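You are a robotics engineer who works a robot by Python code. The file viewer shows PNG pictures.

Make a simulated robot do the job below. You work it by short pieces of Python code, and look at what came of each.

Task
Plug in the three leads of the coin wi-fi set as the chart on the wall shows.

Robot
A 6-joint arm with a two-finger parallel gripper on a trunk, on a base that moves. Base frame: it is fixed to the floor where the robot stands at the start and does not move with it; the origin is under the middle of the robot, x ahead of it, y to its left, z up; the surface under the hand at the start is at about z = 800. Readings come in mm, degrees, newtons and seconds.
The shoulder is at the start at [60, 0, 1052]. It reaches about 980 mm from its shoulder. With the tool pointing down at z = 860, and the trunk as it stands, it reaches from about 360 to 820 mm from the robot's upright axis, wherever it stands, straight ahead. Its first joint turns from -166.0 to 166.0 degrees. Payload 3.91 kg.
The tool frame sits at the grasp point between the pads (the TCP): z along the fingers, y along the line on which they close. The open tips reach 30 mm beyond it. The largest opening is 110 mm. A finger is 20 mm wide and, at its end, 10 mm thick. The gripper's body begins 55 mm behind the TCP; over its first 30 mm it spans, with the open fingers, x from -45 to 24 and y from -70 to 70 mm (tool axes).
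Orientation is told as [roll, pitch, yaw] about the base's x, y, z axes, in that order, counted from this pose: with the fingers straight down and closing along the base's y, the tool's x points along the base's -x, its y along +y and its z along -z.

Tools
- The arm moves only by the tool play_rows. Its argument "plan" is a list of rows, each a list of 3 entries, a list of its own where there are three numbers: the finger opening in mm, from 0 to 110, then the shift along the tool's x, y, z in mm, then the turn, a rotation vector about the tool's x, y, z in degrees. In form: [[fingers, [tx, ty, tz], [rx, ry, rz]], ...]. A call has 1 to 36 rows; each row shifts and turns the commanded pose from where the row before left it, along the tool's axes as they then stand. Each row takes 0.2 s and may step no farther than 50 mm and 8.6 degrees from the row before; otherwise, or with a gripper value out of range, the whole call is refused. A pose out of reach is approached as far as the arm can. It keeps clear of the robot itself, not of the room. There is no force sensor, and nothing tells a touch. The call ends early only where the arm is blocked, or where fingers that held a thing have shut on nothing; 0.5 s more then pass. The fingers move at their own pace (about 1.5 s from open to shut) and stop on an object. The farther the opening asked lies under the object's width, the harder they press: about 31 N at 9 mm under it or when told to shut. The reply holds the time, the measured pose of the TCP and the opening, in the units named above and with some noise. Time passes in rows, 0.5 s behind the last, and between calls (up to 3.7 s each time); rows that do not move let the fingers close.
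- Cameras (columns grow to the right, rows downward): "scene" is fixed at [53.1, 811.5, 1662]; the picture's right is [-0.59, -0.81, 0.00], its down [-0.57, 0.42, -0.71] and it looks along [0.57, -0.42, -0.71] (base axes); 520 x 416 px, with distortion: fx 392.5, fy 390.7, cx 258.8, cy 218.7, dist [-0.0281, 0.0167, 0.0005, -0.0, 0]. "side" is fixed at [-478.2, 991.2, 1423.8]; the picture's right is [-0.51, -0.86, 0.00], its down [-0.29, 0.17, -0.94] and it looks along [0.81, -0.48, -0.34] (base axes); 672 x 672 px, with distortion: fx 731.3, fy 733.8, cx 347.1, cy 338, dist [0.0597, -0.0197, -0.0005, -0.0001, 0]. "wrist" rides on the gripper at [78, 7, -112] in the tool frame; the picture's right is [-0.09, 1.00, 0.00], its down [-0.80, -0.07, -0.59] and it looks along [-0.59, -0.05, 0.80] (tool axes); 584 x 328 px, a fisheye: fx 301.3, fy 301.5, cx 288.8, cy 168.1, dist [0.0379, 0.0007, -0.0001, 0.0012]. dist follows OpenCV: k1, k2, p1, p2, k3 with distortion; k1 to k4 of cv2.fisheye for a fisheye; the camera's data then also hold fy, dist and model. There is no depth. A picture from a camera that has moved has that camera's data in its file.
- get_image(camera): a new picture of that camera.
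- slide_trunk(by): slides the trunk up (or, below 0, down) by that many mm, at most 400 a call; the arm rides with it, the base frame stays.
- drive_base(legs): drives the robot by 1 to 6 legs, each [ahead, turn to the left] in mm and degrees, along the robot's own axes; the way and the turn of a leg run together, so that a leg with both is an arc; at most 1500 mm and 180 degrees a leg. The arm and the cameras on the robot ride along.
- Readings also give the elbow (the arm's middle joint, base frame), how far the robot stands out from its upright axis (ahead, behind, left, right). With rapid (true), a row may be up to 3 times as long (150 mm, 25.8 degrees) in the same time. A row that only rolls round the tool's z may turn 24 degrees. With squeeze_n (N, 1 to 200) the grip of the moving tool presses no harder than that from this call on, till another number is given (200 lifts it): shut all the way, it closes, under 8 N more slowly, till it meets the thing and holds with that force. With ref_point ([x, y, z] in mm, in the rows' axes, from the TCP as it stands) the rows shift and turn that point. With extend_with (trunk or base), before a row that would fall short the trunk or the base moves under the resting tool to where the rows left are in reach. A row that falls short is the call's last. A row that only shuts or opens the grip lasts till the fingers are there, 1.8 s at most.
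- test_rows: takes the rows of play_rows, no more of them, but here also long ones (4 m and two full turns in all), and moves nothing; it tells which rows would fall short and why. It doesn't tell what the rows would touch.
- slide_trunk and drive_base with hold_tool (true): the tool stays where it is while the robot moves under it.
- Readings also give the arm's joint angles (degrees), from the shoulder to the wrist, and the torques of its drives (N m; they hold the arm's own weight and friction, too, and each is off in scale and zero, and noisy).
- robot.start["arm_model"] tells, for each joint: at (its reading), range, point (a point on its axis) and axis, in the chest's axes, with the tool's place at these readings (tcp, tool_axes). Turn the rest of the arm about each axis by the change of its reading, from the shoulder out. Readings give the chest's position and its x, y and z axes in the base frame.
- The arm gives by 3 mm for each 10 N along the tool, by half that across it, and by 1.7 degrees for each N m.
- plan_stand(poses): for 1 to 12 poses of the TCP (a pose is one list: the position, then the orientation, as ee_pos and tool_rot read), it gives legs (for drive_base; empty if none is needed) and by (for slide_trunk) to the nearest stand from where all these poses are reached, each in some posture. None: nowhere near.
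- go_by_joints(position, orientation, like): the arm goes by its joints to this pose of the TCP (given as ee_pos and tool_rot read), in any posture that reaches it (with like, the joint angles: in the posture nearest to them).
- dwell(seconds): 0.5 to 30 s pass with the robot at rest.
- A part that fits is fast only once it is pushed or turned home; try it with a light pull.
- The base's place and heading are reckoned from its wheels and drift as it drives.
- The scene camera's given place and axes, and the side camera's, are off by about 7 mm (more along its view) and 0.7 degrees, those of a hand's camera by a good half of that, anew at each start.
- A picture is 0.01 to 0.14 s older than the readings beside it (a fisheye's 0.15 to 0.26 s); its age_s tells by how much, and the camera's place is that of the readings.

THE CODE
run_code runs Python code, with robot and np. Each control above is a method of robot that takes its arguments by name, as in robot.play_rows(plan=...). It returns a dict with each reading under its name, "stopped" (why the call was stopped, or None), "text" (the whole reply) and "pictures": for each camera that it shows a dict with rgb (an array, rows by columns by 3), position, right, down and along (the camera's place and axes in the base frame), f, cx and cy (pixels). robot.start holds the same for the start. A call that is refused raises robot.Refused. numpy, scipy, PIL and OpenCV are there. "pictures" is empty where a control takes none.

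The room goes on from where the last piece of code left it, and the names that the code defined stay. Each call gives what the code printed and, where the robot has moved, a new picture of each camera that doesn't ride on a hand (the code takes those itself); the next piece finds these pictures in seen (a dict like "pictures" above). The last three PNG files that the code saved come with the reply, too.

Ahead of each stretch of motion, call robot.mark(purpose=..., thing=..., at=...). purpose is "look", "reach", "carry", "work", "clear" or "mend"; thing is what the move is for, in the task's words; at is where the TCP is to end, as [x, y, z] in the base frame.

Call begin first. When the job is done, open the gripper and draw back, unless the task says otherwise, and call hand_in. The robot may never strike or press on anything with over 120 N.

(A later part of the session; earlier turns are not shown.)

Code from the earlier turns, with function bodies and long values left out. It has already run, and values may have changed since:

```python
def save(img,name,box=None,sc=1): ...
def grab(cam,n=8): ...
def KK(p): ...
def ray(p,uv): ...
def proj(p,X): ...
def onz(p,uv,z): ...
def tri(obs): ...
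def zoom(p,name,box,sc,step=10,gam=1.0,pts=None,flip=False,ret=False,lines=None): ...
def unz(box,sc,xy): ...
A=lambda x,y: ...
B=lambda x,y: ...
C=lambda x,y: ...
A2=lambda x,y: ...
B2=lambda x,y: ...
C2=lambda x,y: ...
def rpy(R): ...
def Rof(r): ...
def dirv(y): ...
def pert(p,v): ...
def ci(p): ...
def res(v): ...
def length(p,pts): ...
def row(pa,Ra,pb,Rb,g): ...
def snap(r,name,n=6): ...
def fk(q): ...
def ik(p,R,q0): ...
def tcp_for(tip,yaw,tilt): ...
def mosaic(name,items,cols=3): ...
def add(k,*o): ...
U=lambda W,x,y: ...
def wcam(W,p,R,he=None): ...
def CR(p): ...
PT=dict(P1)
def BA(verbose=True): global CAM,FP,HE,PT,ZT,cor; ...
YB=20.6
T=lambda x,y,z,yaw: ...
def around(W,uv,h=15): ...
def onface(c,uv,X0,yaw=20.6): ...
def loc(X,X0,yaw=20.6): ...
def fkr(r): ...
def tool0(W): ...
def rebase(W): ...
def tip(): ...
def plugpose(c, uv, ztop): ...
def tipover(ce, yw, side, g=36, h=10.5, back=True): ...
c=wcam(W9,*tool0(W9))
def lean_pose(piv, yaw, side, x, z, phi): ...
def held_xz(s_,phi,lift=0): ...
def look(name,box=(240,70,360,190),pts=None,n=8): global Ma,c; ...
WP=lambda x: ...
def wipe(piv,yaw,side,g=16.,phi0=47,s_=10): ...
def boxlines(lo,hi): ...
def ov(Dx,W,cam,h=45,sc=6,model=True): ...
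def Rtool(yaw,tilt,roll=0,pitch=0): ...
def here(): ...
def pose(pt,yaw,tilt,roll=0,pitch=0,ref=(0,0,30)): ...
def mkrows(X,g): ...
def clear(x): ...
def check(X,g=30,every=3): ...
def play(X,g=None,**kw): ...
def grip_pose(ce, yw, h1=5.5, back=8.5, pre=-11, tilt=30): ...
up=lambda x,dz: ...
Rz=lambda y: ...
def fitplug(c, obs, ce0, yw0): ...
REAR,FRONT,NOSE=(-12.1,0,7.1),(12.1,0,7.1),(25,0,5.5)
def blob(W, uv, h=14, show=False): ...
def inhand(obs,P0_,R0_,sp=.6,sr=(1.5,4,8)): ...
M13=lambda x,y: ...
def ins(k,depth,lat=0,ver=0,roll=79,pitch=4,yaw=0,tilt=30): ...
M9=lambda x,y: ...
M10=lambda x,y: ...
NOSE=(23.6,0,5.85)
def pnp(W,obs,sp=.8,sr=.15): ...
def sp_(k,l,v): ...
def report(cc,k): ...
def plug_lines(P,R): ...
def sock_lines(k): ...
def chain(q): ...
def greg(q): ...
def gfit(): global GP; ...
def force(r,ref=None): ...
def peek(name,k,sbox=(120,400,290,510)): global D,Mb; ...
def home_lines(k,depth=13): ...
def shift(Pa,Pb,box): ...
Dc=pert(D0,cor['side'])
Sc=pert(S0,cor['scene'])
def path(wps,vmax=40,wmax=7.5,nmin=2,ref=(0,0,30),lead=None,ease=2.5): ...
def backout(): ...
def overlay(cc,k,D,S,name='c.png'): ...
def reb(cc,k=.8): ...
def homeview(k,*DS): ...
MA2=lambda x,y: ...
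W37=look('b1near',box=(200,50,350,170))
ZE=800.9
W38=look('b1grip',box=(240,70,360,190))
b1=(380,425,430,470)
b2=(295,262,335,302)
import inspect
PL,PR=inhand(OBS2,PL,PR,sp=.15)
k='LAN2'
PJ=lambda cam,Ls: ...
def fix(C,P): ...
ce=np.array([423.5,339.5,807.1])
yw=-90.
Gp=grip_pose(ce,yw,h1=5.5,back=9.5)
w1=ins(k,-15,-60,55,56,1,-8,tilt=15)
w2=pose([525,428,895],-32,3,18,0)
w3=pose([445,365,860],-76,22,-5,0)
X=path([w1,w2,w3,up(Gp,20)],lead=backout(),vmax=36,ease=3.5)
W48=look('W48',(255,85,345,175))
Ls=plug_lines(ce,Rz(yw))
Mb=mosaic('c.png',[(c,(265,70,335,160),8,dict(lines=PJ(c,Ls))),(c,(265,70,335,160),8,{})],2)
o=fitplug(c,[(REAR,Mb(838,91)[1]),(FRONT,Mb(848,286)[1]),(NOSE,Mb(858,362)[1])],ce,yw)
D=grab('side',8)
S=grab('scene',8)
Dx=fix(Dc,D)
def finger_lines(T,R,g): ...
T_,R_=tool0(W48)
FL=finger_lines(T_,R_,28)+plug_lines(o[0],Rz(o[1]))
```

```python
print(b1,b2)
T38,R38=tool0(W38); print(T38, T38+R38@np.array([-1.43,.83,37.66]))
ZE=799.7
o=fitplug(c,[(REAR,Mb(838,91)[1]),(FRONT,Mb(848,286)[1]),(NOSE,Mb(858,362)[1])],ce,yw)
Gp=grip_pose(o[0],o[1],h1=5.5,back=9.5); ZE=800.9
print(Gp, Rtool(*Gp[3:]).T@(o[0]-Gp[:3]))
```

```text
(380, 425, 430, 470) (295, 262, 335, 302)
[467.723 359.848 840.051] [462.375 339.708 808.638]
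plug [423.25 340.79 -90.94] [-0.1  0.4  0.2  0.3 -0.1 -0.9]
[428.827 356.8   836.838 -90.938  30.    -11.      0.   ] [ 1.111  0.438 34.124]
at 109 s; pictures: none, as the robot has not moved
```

```python
reb(c,.95)
ce=np.array([423.3,340.6,807.2]); yw=-90.9
Gp=grip_pose(ce,yw,h1=5.6,back=10.8); print(Gp,here())
X=path([Gp],vmax=10)
print(len(X))
r=play(X,22)
W49=look('W49',(255,85,345,175))
```

```text
[428.888 357.914 838.138 -90.9    30.    -11.      0.   ] [430.473 356.214 862.384 -90.     30.    -11.      0.   ]
5
t 110.0 stopped None rows 5 open 21.9 cmd [428.89 357.91 838.14 -90.9   30.   -11.     0.  ] 
 meas-cmd [-0.89 -1.61 -0.74] [-0.04  0.3   0.24] fk-cmd [-0.91 -1.84 -0.11] 
 q [-28.6, 29.7, 0.0, 102.7, -11.5, 77.9, 142.0] tq [0.92, -19.95, -0.53, -5.21, -0.07, 0.49, -0.1] chest z 904.7
tool-cmd [-0.87 -1.33 -0.64]
at 110 s; pictures: scene, side, b.png, a.png
```

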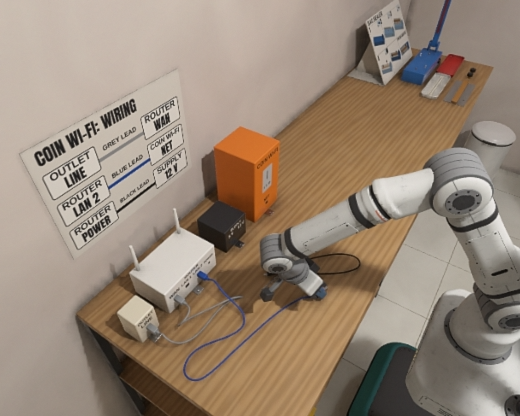

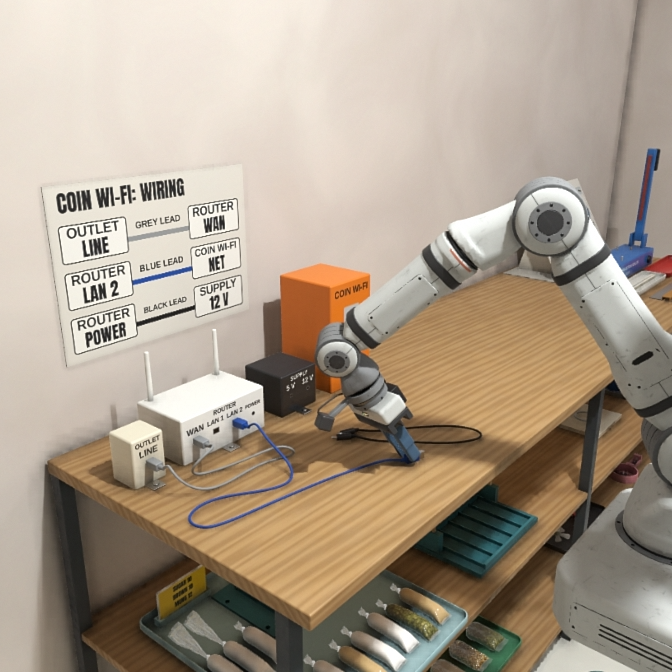

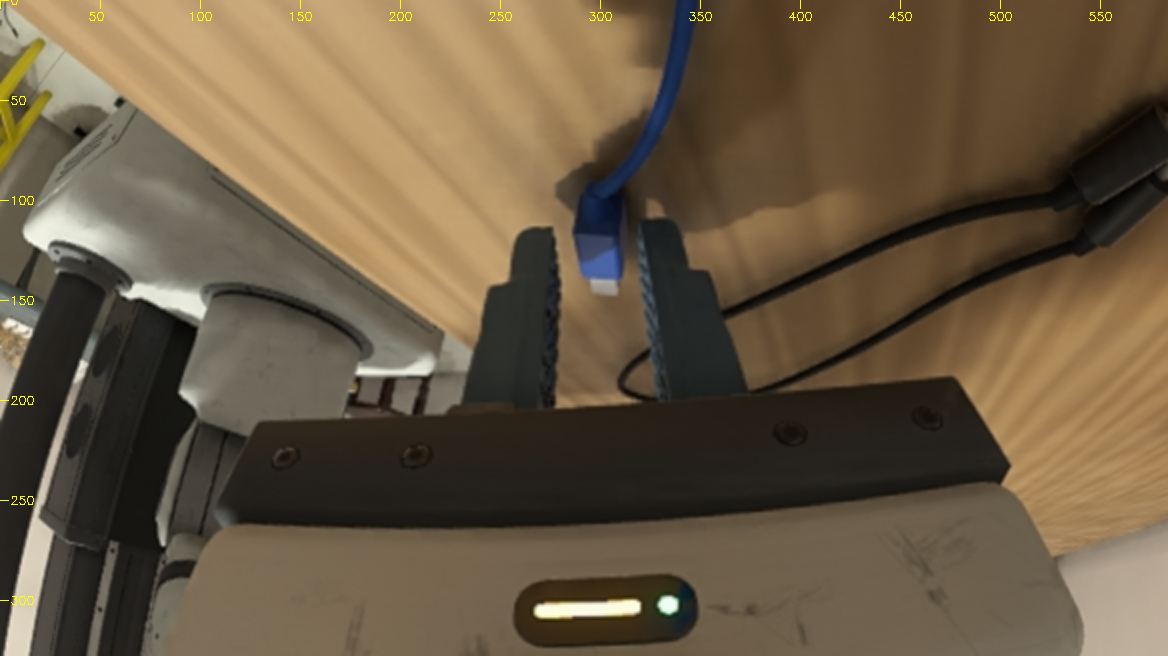

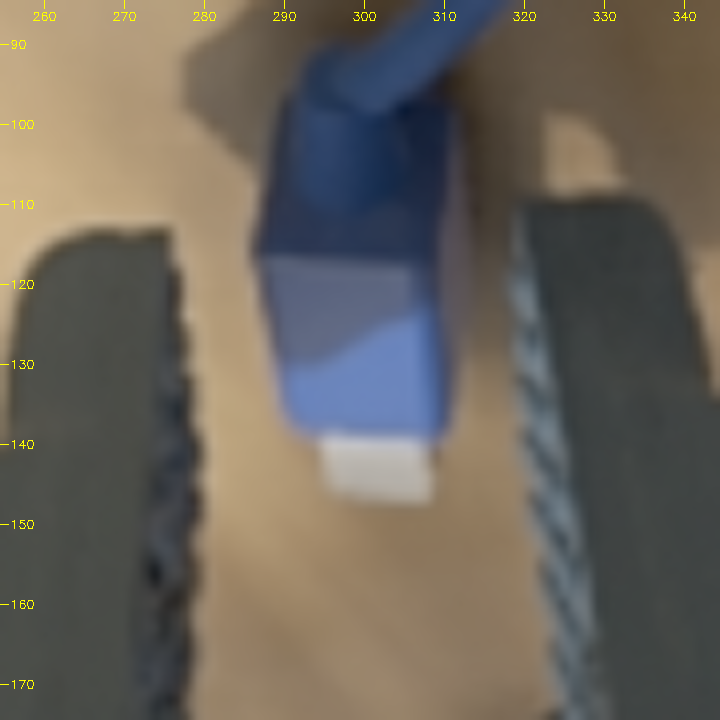

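```python
D=grab('side',8); S=grab('scene',8); Dx=fix(Dc,D); Sx=fix(Sc,S)
T_,R_=tool0(W49)
for z_ in (799,799.7,800.9):
    ZE=z_; o=fitplug(c,[(REAR,np.array([297.6,116.9])),(FRONT,np.array([300.3,139.3])),(NOSE,np.array([302,147]))],ce,yw); print(R_.T@(o[0]-T_))
ZE=800.9
FL=finger_lines(T_,R_,22)+plug_lines(ce,Rz(yw))
M1=mosaic('a.png',[(Dx,(385,425,435,475),12,dict(lines=PJ(Dx,FL))),(Dx,(385,425,435,475),12,{})],2)
```

```text
plug [423.17 341.81 -89.86] [-0.1  0.3  0.2  0.1 -0.1 -0.6]
[ 2.833  1.501 34.533]
plug [423.35 343.05 -89.91] [-0.1  0.2  0.2  0.2 -0.1 -0.5]
[ 3.55   1.53  33.288]
plug [423.67 345.18 -90.01] [-0.1 -0.   0.2  0.3 -0.1 -0.3]
[ 4.777  1.579 31.153]
at 110 s; pictures: a.png
```

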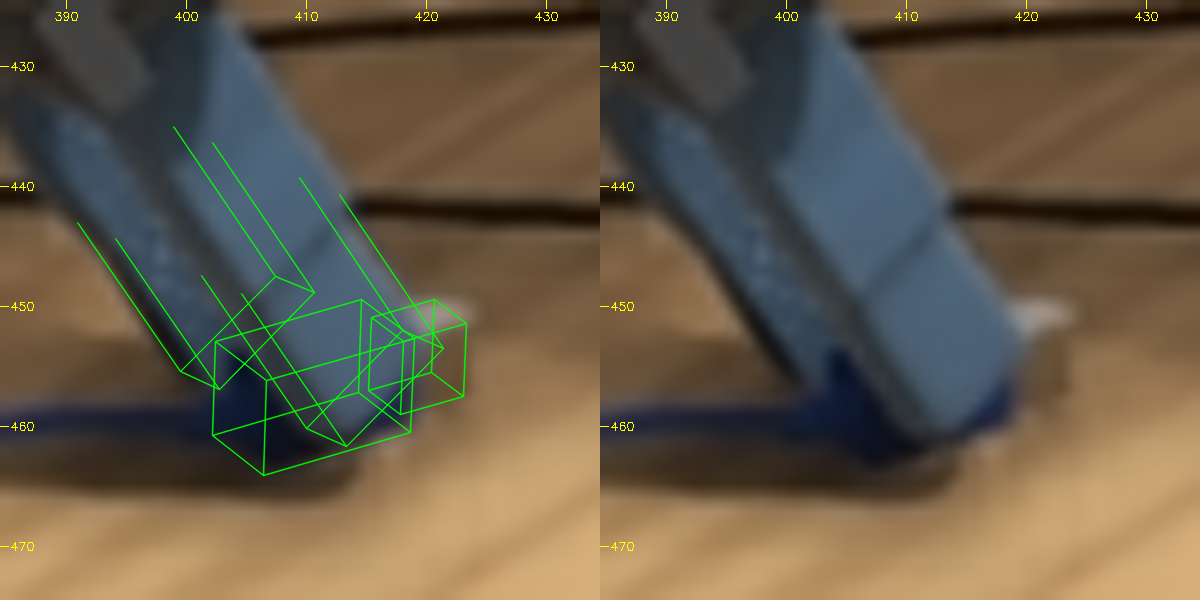

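```python
x1=here().copy(); x1[:3]+=np.array([0.3,3.0,0.0])
r=play(np.array([x1,x1]),[19,0],squeeze_n=14)
W50=look('W50',(255,85,345,175))
```

```text
t 111.1 stopped None rows 2 open 12.3 cmd [429.19 360.91 838.14 -90.9   30.   -11.     0.  ] 
 meas-cmd [-1.49 -1.11  0.46] [-0.13  0.21  0.29] fk-cmd [-1.27 -1.67  1.37] 
 q [-28.9, 29.9, 0.0, 102.1, -11.5, 78.4, 142.2] tq [0.38, -18.47, -0.29, -4.67, 0.15, 0.39, -0.08] chest z 904.7
tool-cmd [-1.31 -1.03  1.2 ]
at 111 s; pictures: scene, side, b.png, a.png
```

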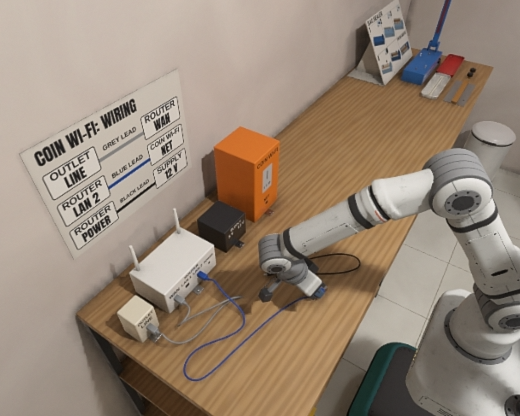

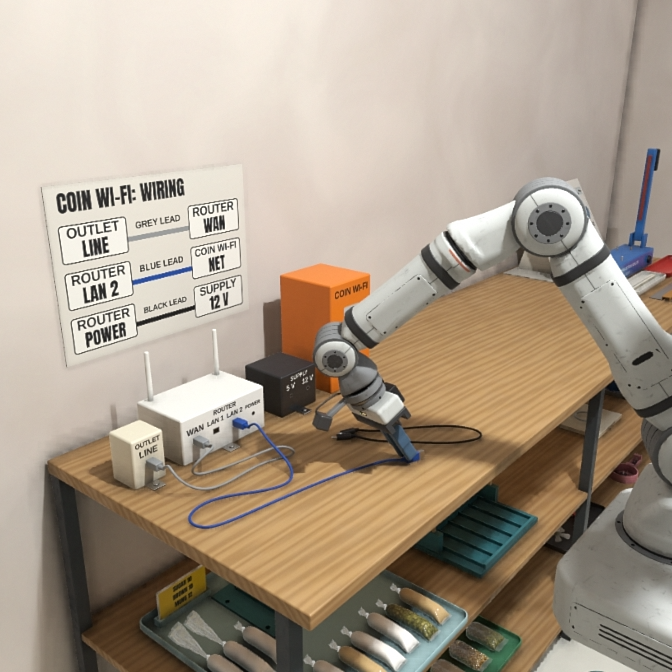

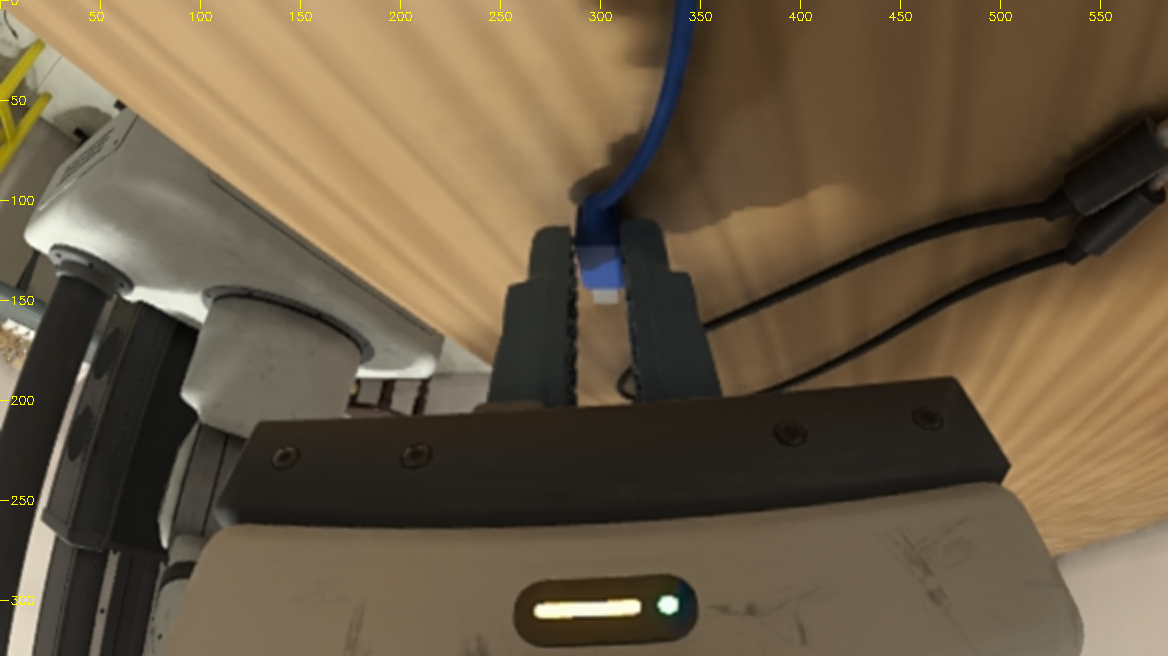

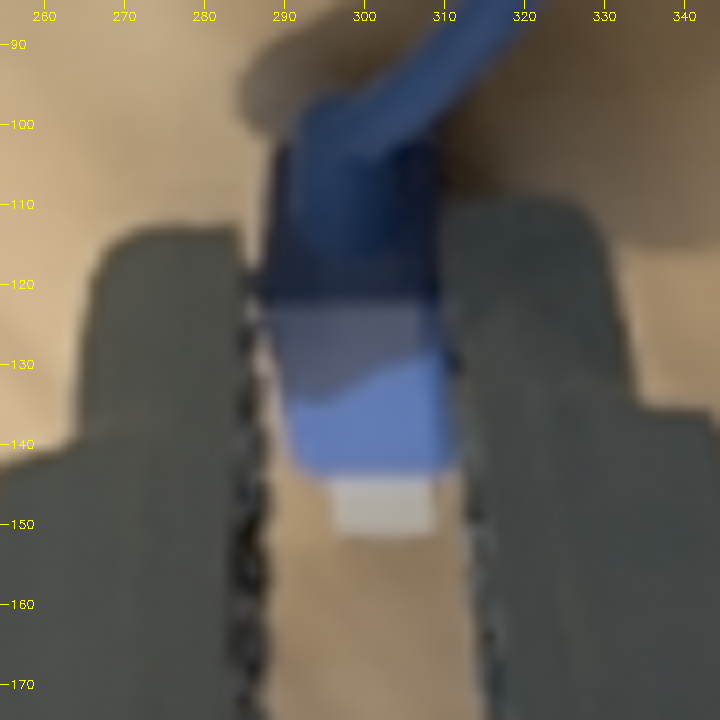

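```python
T_,R_=tool0(W50)
P0_=R_.T@(np.array([423.2,340.8,807.7])-T_); print(P0_)
B2OBS=[((-12.1,-6.4,7.1),np.array([287.0,122.7])),((-12.1,6.4,7.1),np.array([309.7,122.0])),((12.1,0,7.1),np.array([301.0,143.9])),((23.6,0,5.85),np.array([302.5,151.4])),((-12.1,0,-7.1),np.array([298.9,101.8]))]
PL,PR=inhand(B2OBS,P0_,PR,sp=.3); NP=PL+25.5*PR[:,0]; print(PL,NP)
reb(c,.7)
# black plugs in wall axes
D=grab('side',8); Dx=fix(Dc,D)
c48=wcam(W48)
M1=mosaic('a.png',[(Dx,(325,420,370,450),14,dict(gam=.6)),(c48,(495,5,584,100),6,dict(gam=.6))],2)
```

```text
[-0.554  1.792 37.195]
in hand [-1.1  -1.02 -0.4   1.08 -2.33  1.53] [-0.6  0.   0.6  0.2  0.2  0.2 -0.1 -0.4 -0.1 -0.8]
[-1.656  0.771 36.792] [-23.992   1.161  49.087]
Traceback (most recent call last):
  File "code128", line 9, in <module>
    c48=wcam(W48)
TypeError: wcam() missing 2 required positional arguments: 'p' and 'R'
at 111 s; pictures: none, as the robot has not moved
```

```python
c48=wcam(W48,*tool0(W48))
M1=mosaic('a.png',[(Dx,(325,415,370,455),14,dict(gam=.6)),(c48,(495,5,584,98),6,dict(gam=.6))],2)
```

```text
at 111 s; pictures: a.png
```

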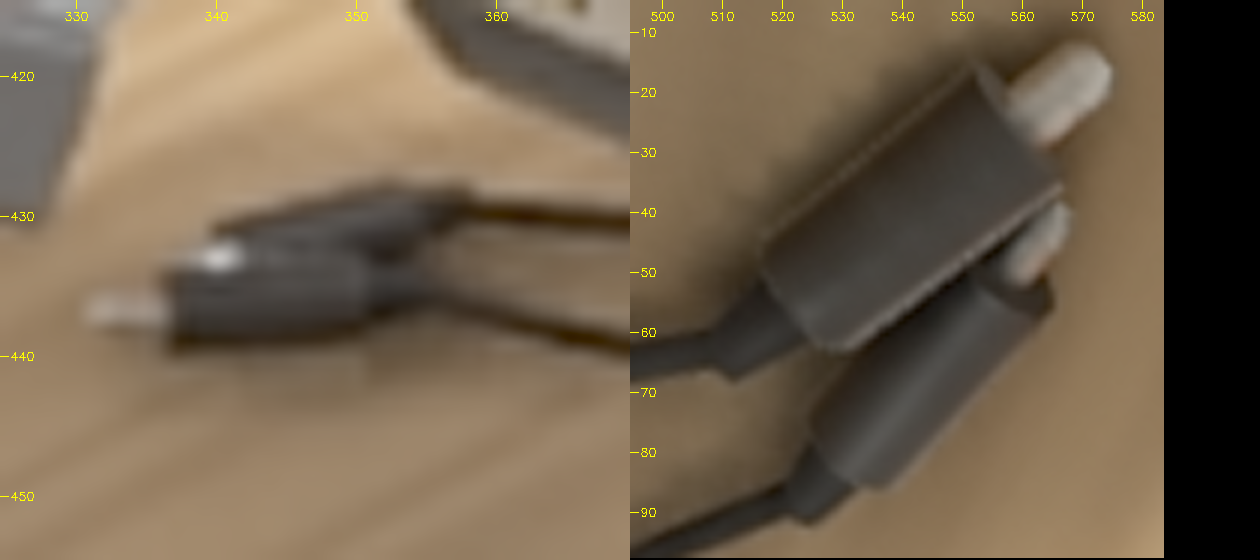

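```python
def wl(P,k='NET'):
    v=np.array(P)-PT[k]; a_=np.radians(YB)
    return np.round([v[0]*np.cos(a_)+v[1]*np.sin(a_),-v[0]*np.sin(a_)+v[1]*np.cos(a_),v[2]],1)
for nm,a_,b_ in [('k2 nose',(85,311),(1102,58)),('k2 front',(168,312),(1020,122)),('k2 rear',(368,290),(800,305)),('k2 boot',(425,287),(720,355)),('k1 nose',(165,262),(1058,205)),('k1 front',(228,252),(1015,285)),('k1 rear',(410,212),(845,452)),('k1 boot',(468,205),(795,503))]:
    o=tri([M1(*a_),M1(*b_)]); print(nm,o,wl(o[0] if isinstance(o,tuple) else o))
c50=wcam(W50,*tool0(W50)); c49=wcam(W49,*tool0(W49)); c37=wcam(W37,*tool0(W37)); c38=wcam(W38,*tool0(W38))
print(proj(c37,np.array([545,385,806.])),proj(c38,np.array([545,385,806.])))
M2=mosaic('b.png',[(c37,(420,0,584,110),6,dict(gam=.6)),(c38,(420,20,584,130),6,dict(gam=.6))],1)
```

```text
k2 nose (array([548.193, 425.317, 810.624]), [array([ 0.8, -0.1]), array([ 2.3, -1.8])]) [-134.8  222.2  -28.3]
k2 front (array([546.593, 415.25 , 808.498]), [array([ 0.2, -0.1]), array([ 0.5, -0.5])]) [-139.8  213.3  -30.4]
k2 rear (array([538.317, 390.915, 808.856]), [array([-0.,  0.]), array([-0.1,  0.2])]) [-156.2  193.5  -30.1]
k2 boot (array([532.584, 385.486, 810.788]), [array([ 0.1, -0.1]), array([ 0.2, -0.6])]) [-163.4  190.4  -28.1]
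k1 nose (array([550.051, 413.1  , 813.737]), [array([ 0.5, -0.2]), array([ 1.2, -1.5])]) [-137.4  210.1  -25.2]
k1 front (array([555.525, 400.965, 809.611]), [array([ 0.3, -0.2]), array([ 0.7, -1.2])]) [-136.5  196.8  -29.3]
k1 rear (array([551.259, 376.92 , 810.654]), [array([-0.,  0.]), array([-0. ,  0.1])]) [-149.   175.8  -28.3]
k1 boot (array([551.439, 367.862, 809.454]), [array([ 0. , -0.1]), array([ 0. , -0.2])]) [-152.   167.3  -29.5]
[466.819  55.193] [470.649  88.411]
at 111 s; pictures: b.png
```

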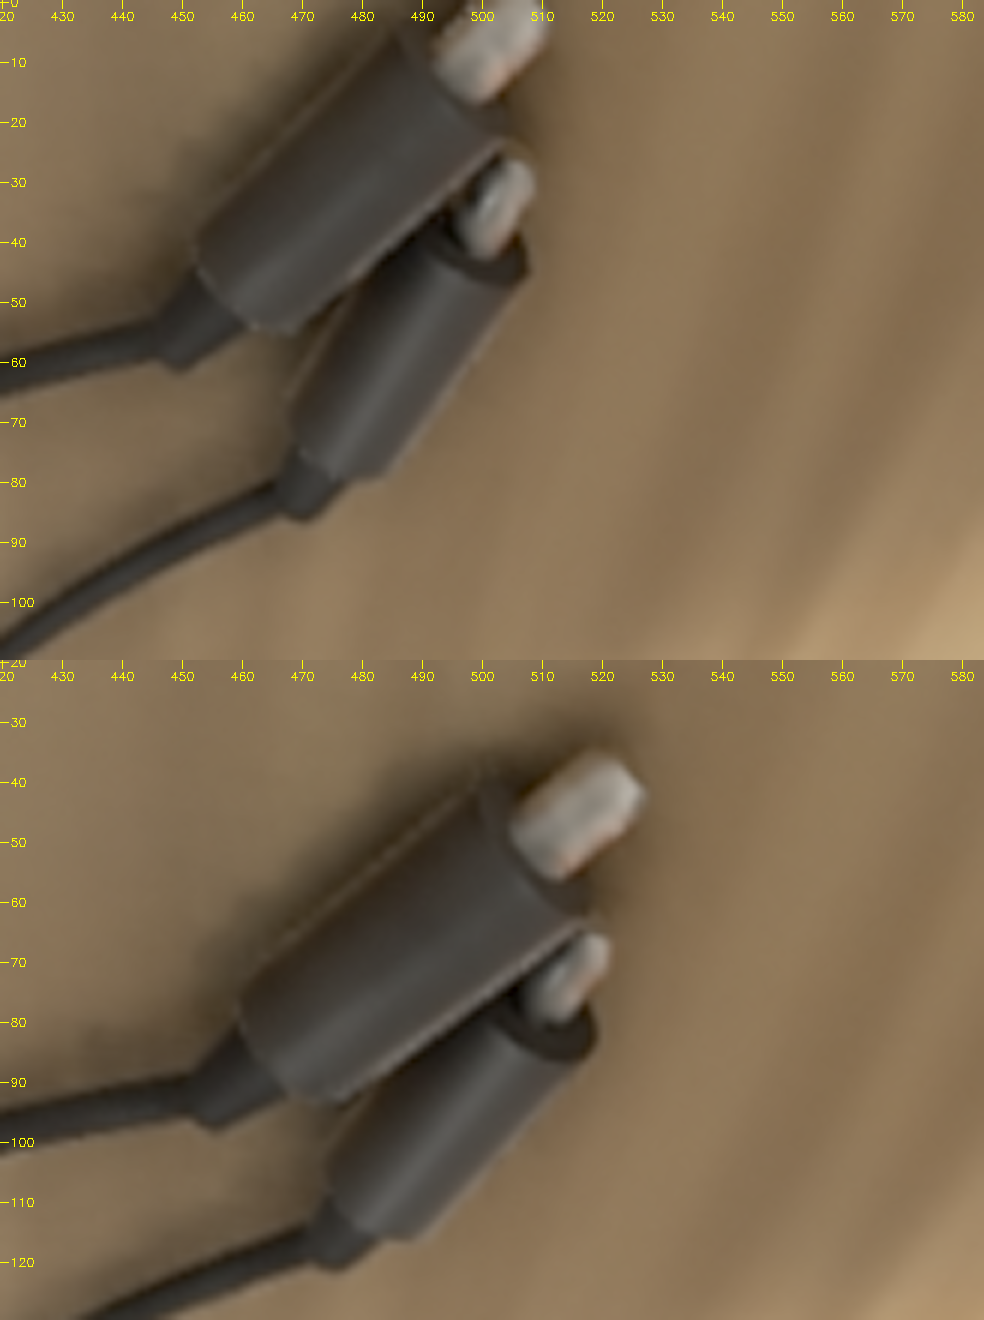

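```python
def width(cam,pa,pb,z=806):
    ra=ray(cam,pa); rb=ray(cam,pb)
    ra=ra[1] if isinstance(ra,tuple) else ra; rb=rb[1] if isinstance(rb,tuple) else rb
    ra=ra/np.linalg.norm(ra); rb=rb/np.linalg.norm(rb)
    P=onz(cam,(np.array(pa)+np.array(pb))/2,z); dist=np.linalg.norm(P-np.array(cam['position']))
    return np.round(P,1),round(dist,1),round(dist*np.linalg.norm(ra-rb),2)
print(c38['position'])
print('k2 body',width(c38,M2(350,895)[1],M2(445,1020)[1]))
print('k2 nose',width(c38,M2(550,785)[1],M2(597,845)[1]))
print('k1 body',width(c38,M2(410,1075)[1],M2(490,1155)[1]))
print('k1 nose',width(c38,M2(550,962)[1],M2(585,998)[1]))
# earlier pictures with the power sockets in view
for nm in ['W1','W2','W3','W3b','W4','W5','W6','W7','W8','W9','W10','W11','W12','W13','W14','W15','W16','W27','W28','W29','W30','W36','W37','W47']:
    w_=globals()[nm]; cw=wcam(w_,*tool0(w_))
    out=[]
    for kk_ in ('POWER','5V','12V'):
        v=PT[kk_]-np.array(cw['position'])
        if v@np.array(cw['along'])>0:
            uv=proj(cw,PT[kk_])
            if 0<uv[0]<584 and 0<uv[1]<328: out.append((kk_,uv.round(),round(np.linalg.norm(v))))
    print(nm,out)
```

```text
[482.107 489.534 898.806]
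k2 body (array([546.2, 399.4, 806. ]), np.float64(144.4), np.float64(11.27))
k2 nose (array([552.2, 416.2, 806. ]), np.float64(137.5), np.float64(5.02))
k1 body (array([559.1, 383.3, 806. ]), np.float64(160.7), np.float64(9.13))
k1 nose (array([560.3, 401. , 806. ]), np.float64(150.2), np.float64(3.69))
W1 [('POWER', array([514., 170.]), 672), ('5V', array([474., 173.]), 615), ('12V', array([452., 176.]), 592)]
W2 [('POWER', array([224., 251.]), 615), ('5V', array([203., 226.]), 535), ('12V', array([191., 210.]), 499)]
W3 []
W3b []
W4 []
W5 []
W6 [('POWER', array([240., 136.]), 276), ('5V', array([140., 142.]), 307), ('12V', array([ 99., 145.]), 332)]
W7 [('POWER', array([132., 211.]), 252), ('5V', array([ 30., 205.]), 300)]
W8 [('POWER', array([111., 236.]), 228), ('5V', array([ 10., 211.]), 286)]
W9 [('POWER', array([125., 213.]), 210), ('5V', array([  9., 175.]), 257)]
W10 [('POWER', array([107., 215.]), 210)]
W11 []
W12 [('POWER', array([178., 328.]), 189)]
W13 [('POWER', array([131., 157.]), 269), ('5V', array([ 37., 133.]), 315), ('12V', array([  2., 123.]), 347)]
W14 [('POWER', array([123., 176.]), 261), ('5V', array([ 26., 148.]), 306)]
W15 []
W16 []
W27 []
W28 []
W29 []
W30 []
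W36 []
W37 []
W47 [('POWER', array([283., 198.]), 171)]
at 111 s; pictures: none, as the robot has not moved
```

```python
its=[]
for nm,kk_ in [('W6','POWER'),('W6','5V'),('W6','12V'),('W13','POWER'),('W13','5V'),('W47','POWER'),('W9','POWER'),('W9','5V'),('W2','12V')]:
    w_=globals()[nm]; cw=wcam(w_,*tool0(w_)); uv=proj(cw,PT[kk_]).round().astype(int)
    u0=max(uv[0]-12,0)
    its.append((cw,(u0,uv[1]-12,u0+24,uv[1]+12),16,dict(gam=.5 if kk_!='POWER' else 1)))
M3=mosaic('a.png',its,3)
M4=mosaic('b.png',[(Dx,(240,365,325,420),13,dict(gam=.5))],1)
M5=mosaic('c.png',[(Dc,(335,412,375,438),22,dict(gam=.7)),(Sc,(255,245,295,271),22,dict(gam=.7))],1)
```

```text
at 111 s; pictures: a.png, b.png, c.png
```

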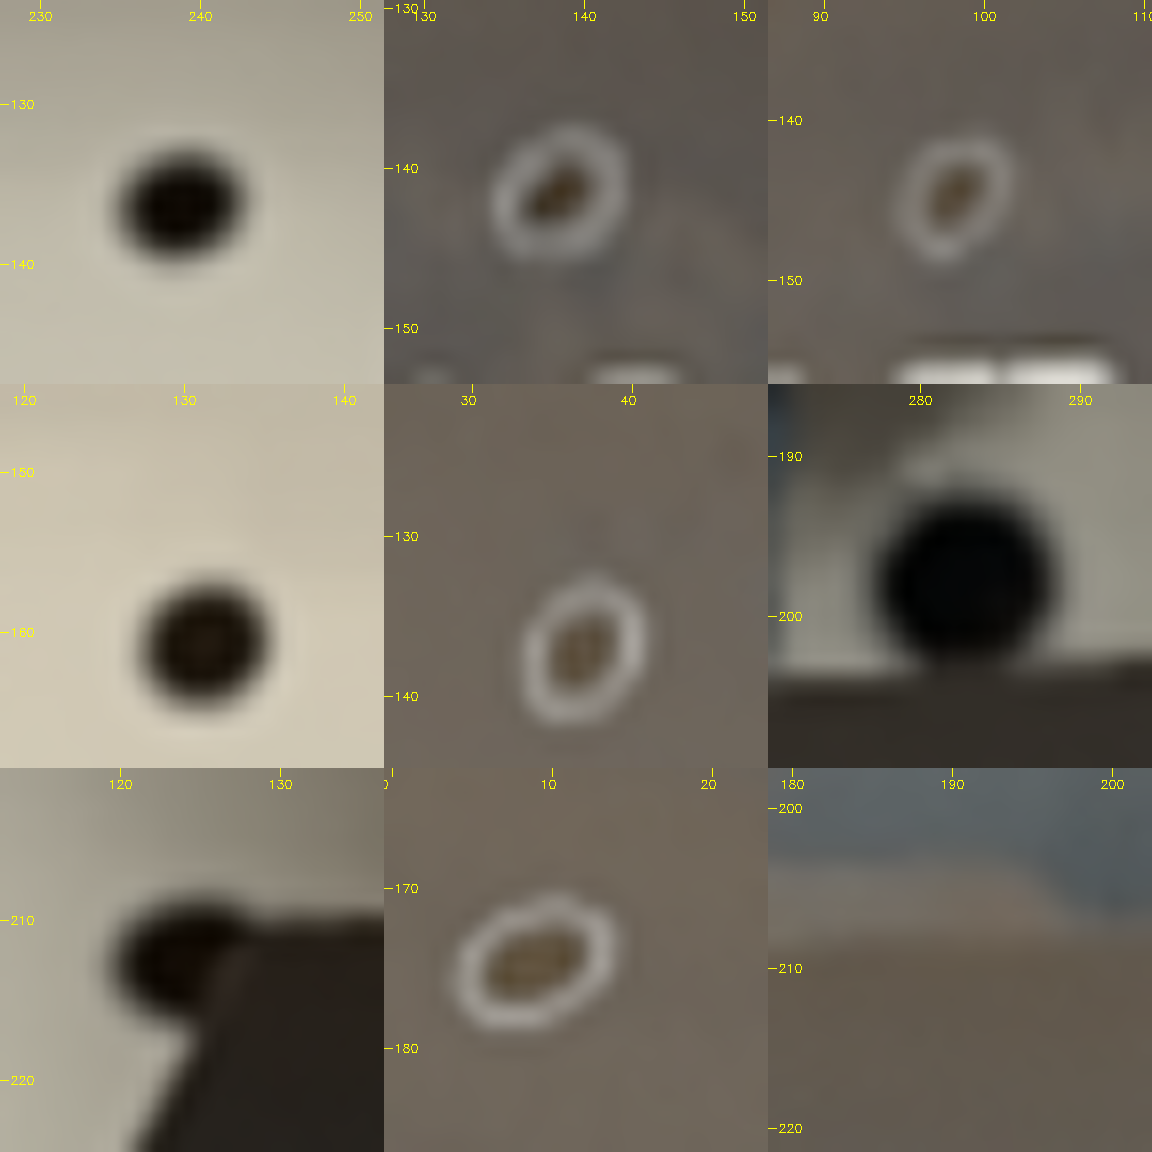

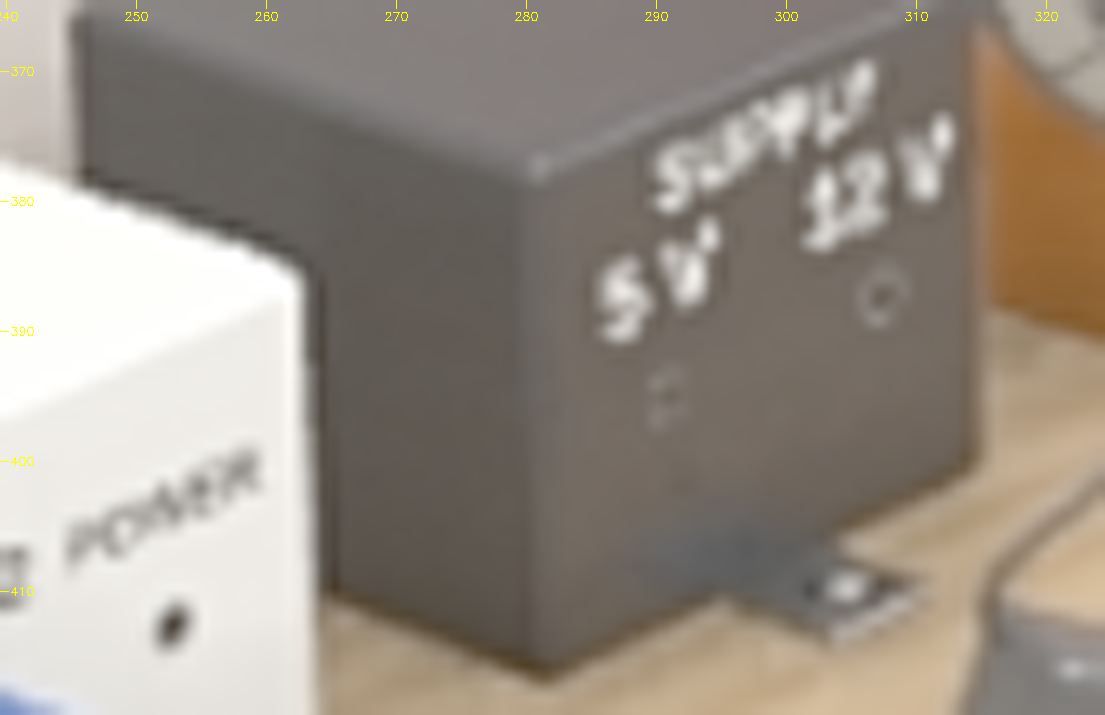

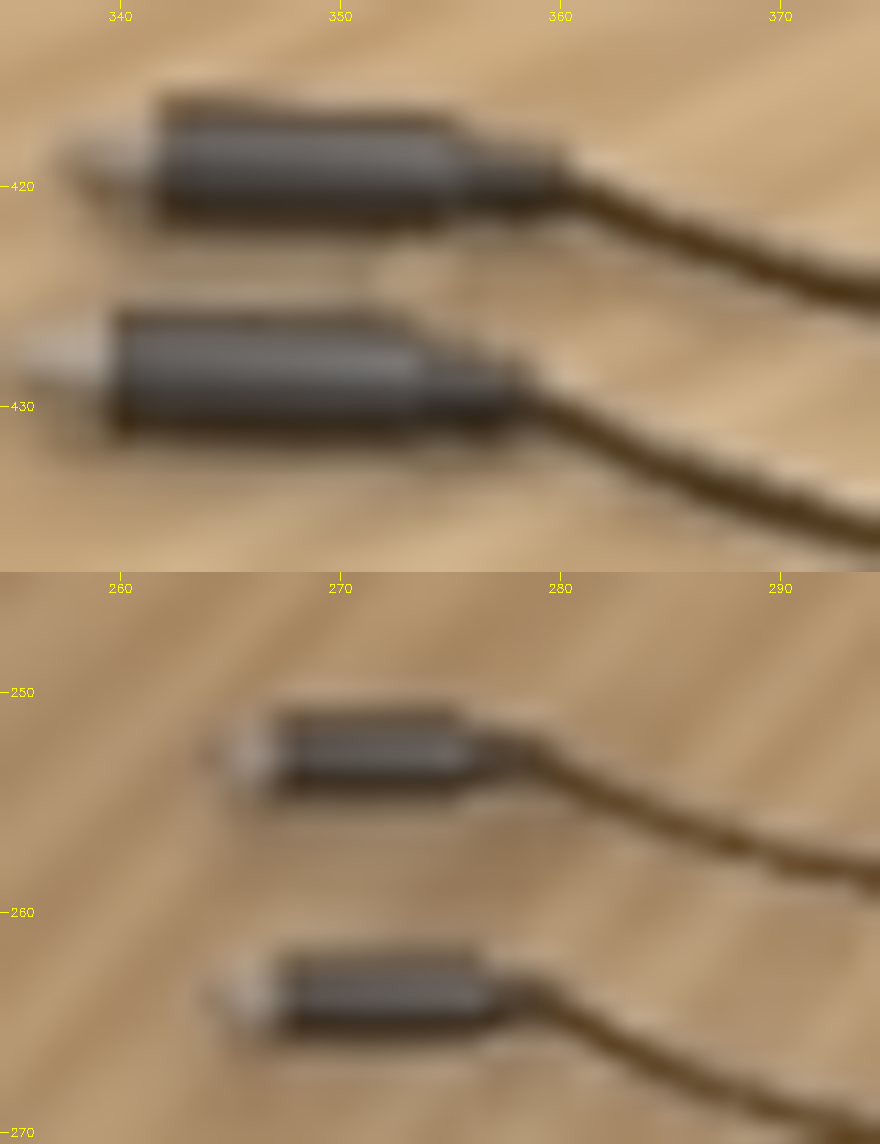

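```python
k='NET'
wps=[up(here(),42),ins(k,-225,160,120,-6,0,-97,tilt=22),ins(k,-90,115,225,8,0,-62,tilt=6),ins(k,-48,45,160,36,2,-28,tilt=8),ins(k,-40,8,62,70,7,-6,tilt=23),ins(k,-27,0,9,85,12.5)]
X=path(wps,vmax=34,ease=3.5,ref=NP)
print(len(X)); check(X,12,2)
for x in X[::2]:
    R=Rtool(*x[3:]); print(wl(x[:3]+R@NP),wl(x[:3]+R@np.array([0,0,-150])),wl(x[:3]+R@np.array([0,0,-230])))
```

```text
27
0 [428.3 360.1 845.6 -90.9  30.  -11.    0. ] [-29.  29.   0. 102. -11.  79. 142.] 0.0 clear 69.4 153 168
2 [430.8 361.5 898.1 -90.2  29.6 -10.8   0. ] [-29.  25.   0.  99. -11.  85. 140.] 0.0 clear 122.4 206 168
4 [456.2 372.  957.2 -82.9  25.5  -8.3   0. ] [-28.  22.   0.  93. -14.  89. 133.] 0.0 clear 187.4 273 160
6 [ 489.8  374.9 1011.4  -73.3   20.3   -4.9    0. ] [-26.  20.   0.  86. -15.  89. 121.] 0.0 clear 249.0 336 142
8 [ 531.3  369.8 1059.7  -62.6   13.8   -1.1    0. ] [-22.  18.   0.  80. -13.  87. 106.] 0.0 clear 305.4 392 114
10 [ 575.7  361.3 1098.2  -50.5    7.9    3.6    0. ] [-16.  19.   0.  73.  -8.  85.  87.] 0.0 clear 344.9 434 79
12 [ 607.9  350.3 1108.3  -37.9    6.    10.     0. ] [-11.  18.   0.  72.  -2.  78.  70.] 0.0 clear 349.4 442 59
14 [ 629.2  323.7 1090.4  -26.     6.4   18.4    0.5] [-5. 15.  0. 80.  7. 67. 50.] 0.0 clear 322.0 417 58
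16 [ 647.7  289.1 1060.6  -14.9    7.2   28.2    1.3] [ 4. 15.  0. 88. 24. 59. 24.] 0.0 clear 280.3 374 63
18 [ 662.9  258.8 1025.3   -4.6    8.7   39.4    2.3] [12. 18.  0. 92. 43. 60. -2.] 0.0 clear 230.6 316 65
20 [672.6 233.6 978.9   5.1  14.2  53.1   4. ] [ 19.  23.   0.  98.  61.  64. -26.] 0.0 clear 165.9 235 67
22 [681.1 216.3 924.1  13.7  22.1  68.1   6.6] [ 24.  32.   0. 101.  75.  72. -41.] 0.0 clear 93.9 136 68
24 [692.8 211.4 875.   19.4  28.1  81.   10.6] [ 25.  41.   0. 100.  84.  79. -44.] 0.0 clear 31.7 54 60
26 [696.9 211.3 859.2  20.6  30.   85.   12.5] [ 25.  43.   0. 100.  86.  80. -44.] 0.0 clear 12.3 30 58
every row is in reach
[-290.9  162.9  -23.5] [-219.4  264.   134.2] [-192.4  296.4  202.2]
[-287.5  163.2   28.6] [-218.1  264.3  187.3] [-191.9  296.7  255.6]
[-253.4  163.9   84.5] [-205.6  262.9  252.2] [-187.5  293.9  323.7]
[-212.   156.2  134.8] [-191.7  246.6  312.7] [-183.3  273.8  387.4]
[-165.7  141.4  178.8] [-171.5  212.1  366.4] [-172.3  231.3  444.1]
[-117.9  125.   214.1] [-147.2  169.2  407.5] [-155.5  178.   486.6]
[-82.4 111.  223.9] [-135.6  130.8  416.3] [-151.7  130.7  494.6]
[-63.5  88.3 207.8] [-139.6   77.5  393. ] [-163.5   66.3  468.5]
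[-52.8  61.2 181.2] [-143.2   11.6  353.2] [-171.8  -14.   423.4]
[-46.6  39.9 151.1] [-142.2  -51.7  301.7] [-172.2  -93.1  363.3]
[-44.3  22.8 113.4] [-146.3 -104.8  229.7] [-178.6 -160.2  277.6]
[-41.1   9.1  68.1] [-149.2 -142.2  143.1] [-184.  -207.2  174. ]
[-31.3   2.   24.1] [-143.1 -158.2   69.3] [-179.6 -227.2   87.1]
[-27.   0.   9.] [-141.7 -159.9   47.6] [-179.4 -228.9   62.1]
at 111 s; pictures: scene, side
```

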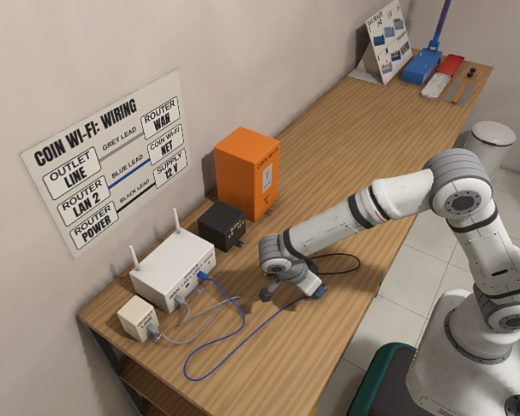

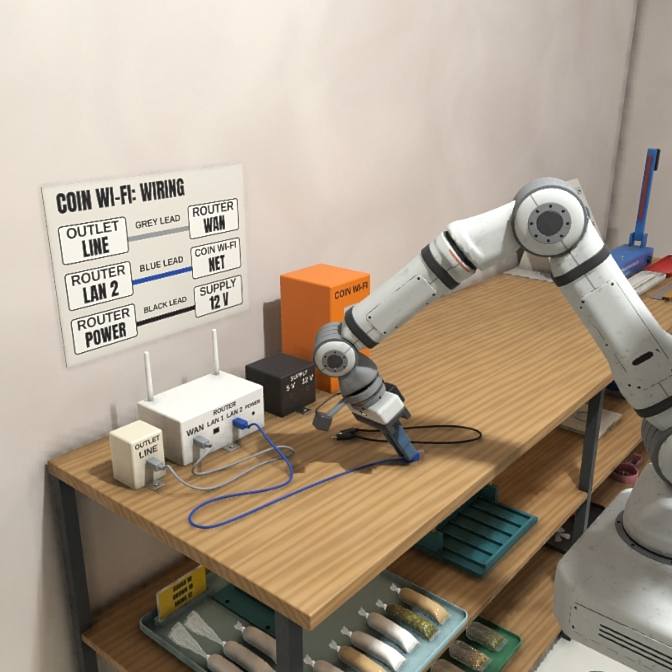

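```python
robot.mark(purpose='carry',thing='blue lead plug to COIN WI-FI NET',at=[float(v) for v in ins(k,-6,0,.8,84,10.8)[:3]])
r=play(X,0)
W51=peek('W51','NET',(300,330,470,440))
force(r)
```

```text
t 116.9 stopped None rows 27 open 12.3 cmd [696.9  211.26 859.21  20.6   30.    85.    12.5 ] 
 meas-cmd [-0.3   0.14 -2.31] [-0.06  0.28  0.14] fk-cmd [-0.22  0.57 -2.86] 
 q [25.1, 43.7, 0.0, 99.6, 86.1, 79.7, -44.0] tq [0.8, -24.02, -0.24, -4.77, 0.65, 0.81, -0.04] chest z 904.7
tool-cmd [-0.79  0.67 -3.25]
nose [-27.61   1.     5.6 ] cmd [-27.   0.   9.] ang [89.  11.7 -1. ] low 9.1
force on hand (in,left,up) [-0.1 -0.1  0.3] dtq [-0.12 -0.4  -0.01 -0.08 -0.09  0.02] misfit [ 0.2  1.6  0.4  0.6  0.6 -0.2]
at 117 s; pictures: scene, side, b.png, a.png, c.png
```

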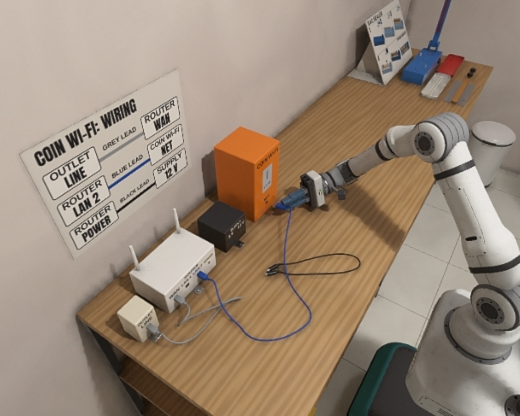

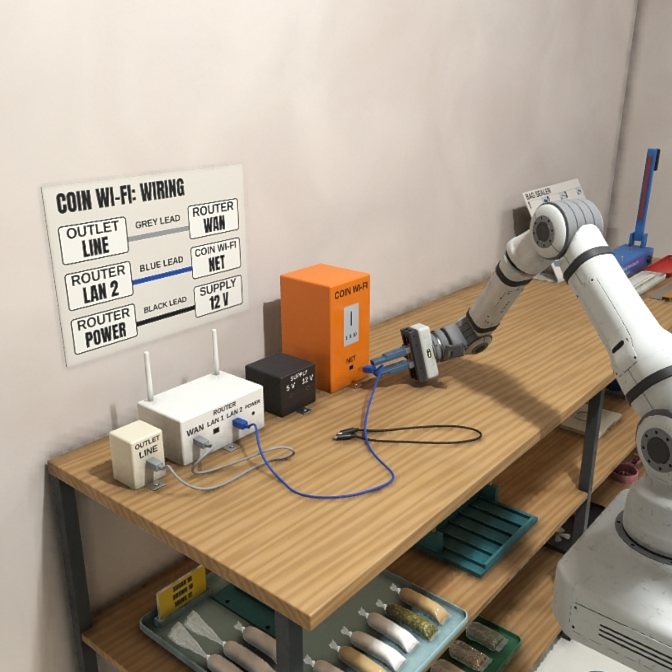

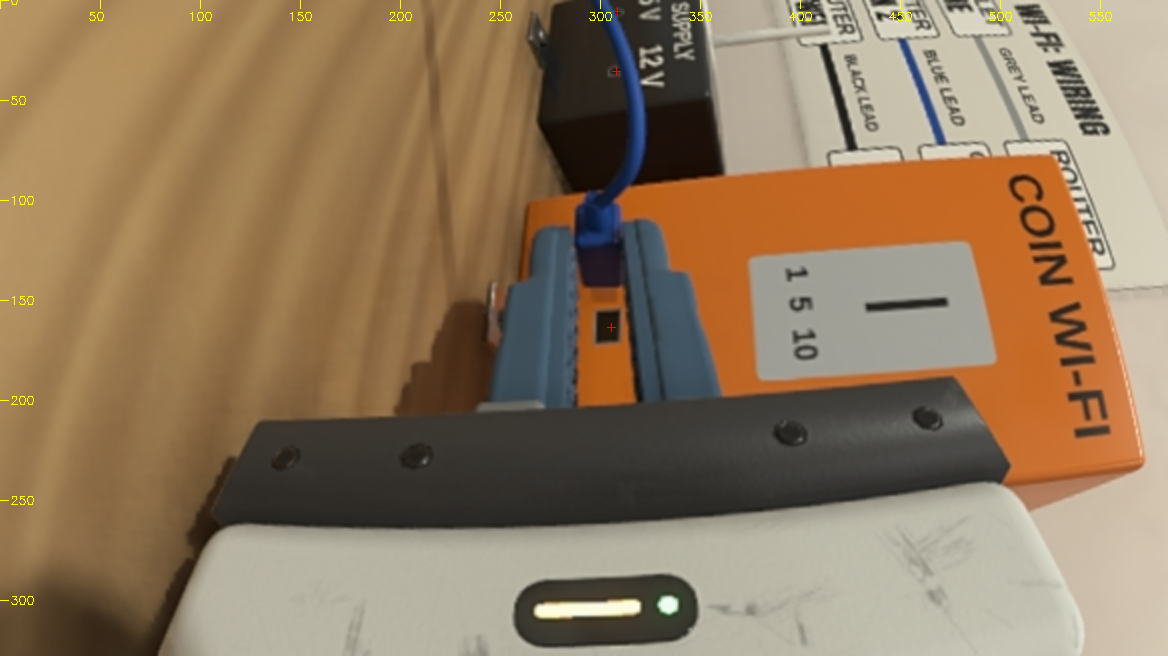

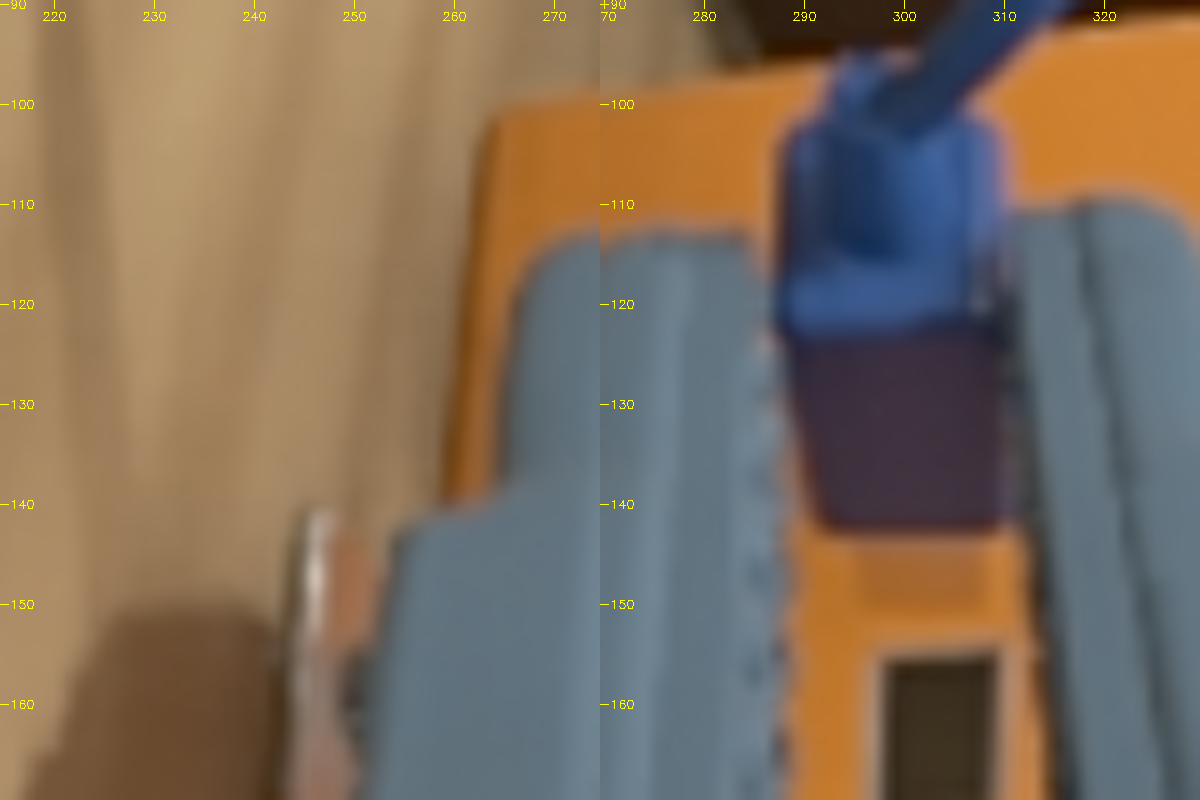

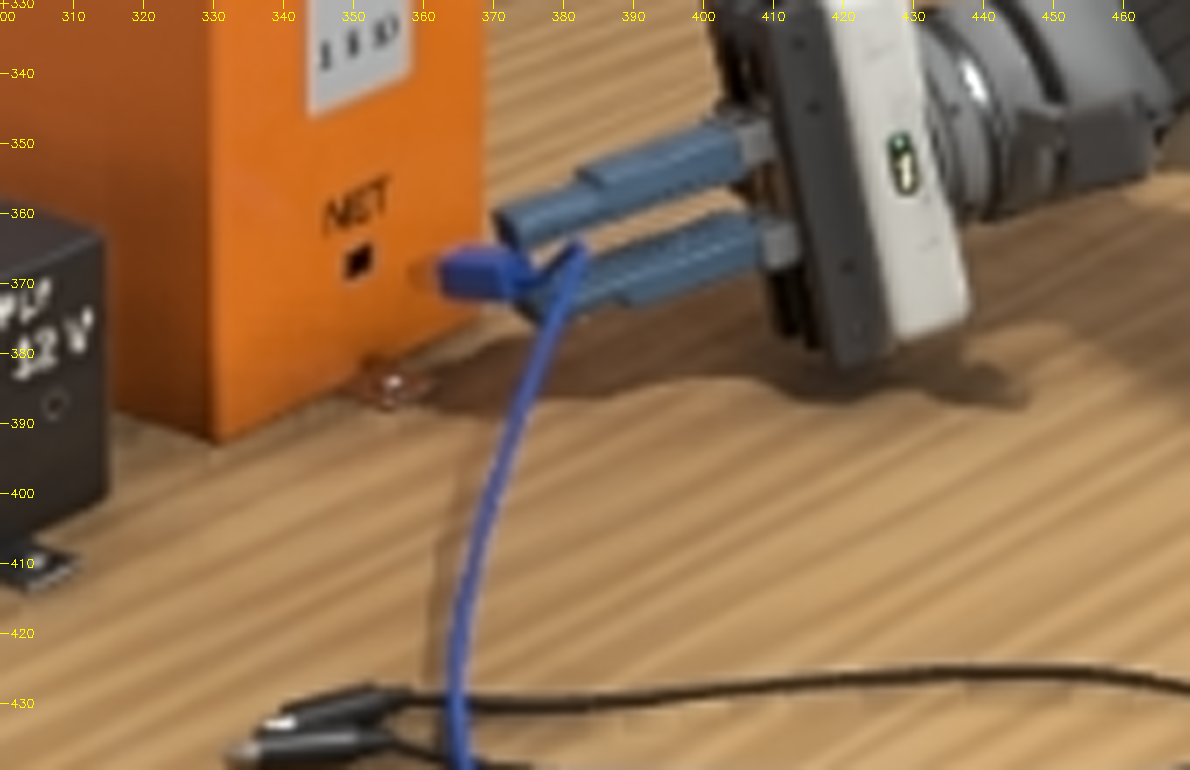

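```python
c51=c
OBS3=[((-12.1,0,-7.1),Mb(892,116)[1]),((-12.1,-6.5,0),Mb(776,231)[1]),((-12.1,6.5,0),Mb(1010,224)[1]),((12.1,-4,7.1),Mb(847,536)[1]),((12.1,4,7.1),Mb(977,533)[1]),((23.6,0,5.85),Mb(921,607)[1])]
a_,b_=inhand(OBS3,PL,PR,sp=.15); print(a_,a_+25.5*b_[:,0],NP)
pts=[proj(c,PT[q_]) for q_ in ('NET','12V','c_bl')]
M1=mosaic('a.png',[(c,(288,145,318,180),18,dict(pts=pts)),(c,(292,20,322,55),18,dict(gam=.5,pts=pts))],2)
```

```text
in hand [ 0.07 -0.12  0.07 -1.04  2.28 -1.22] [ 0.   0.1 -0.3 -0.2  0.2 -0.2 -0.   0.5  0.2  0.5 -0.1 -0.5]
[-1.586  0.648 36.858] [-23.4     0.563  50.064] [-23.992   1.161  49.087]
at 117 s; pictures: a.png
```

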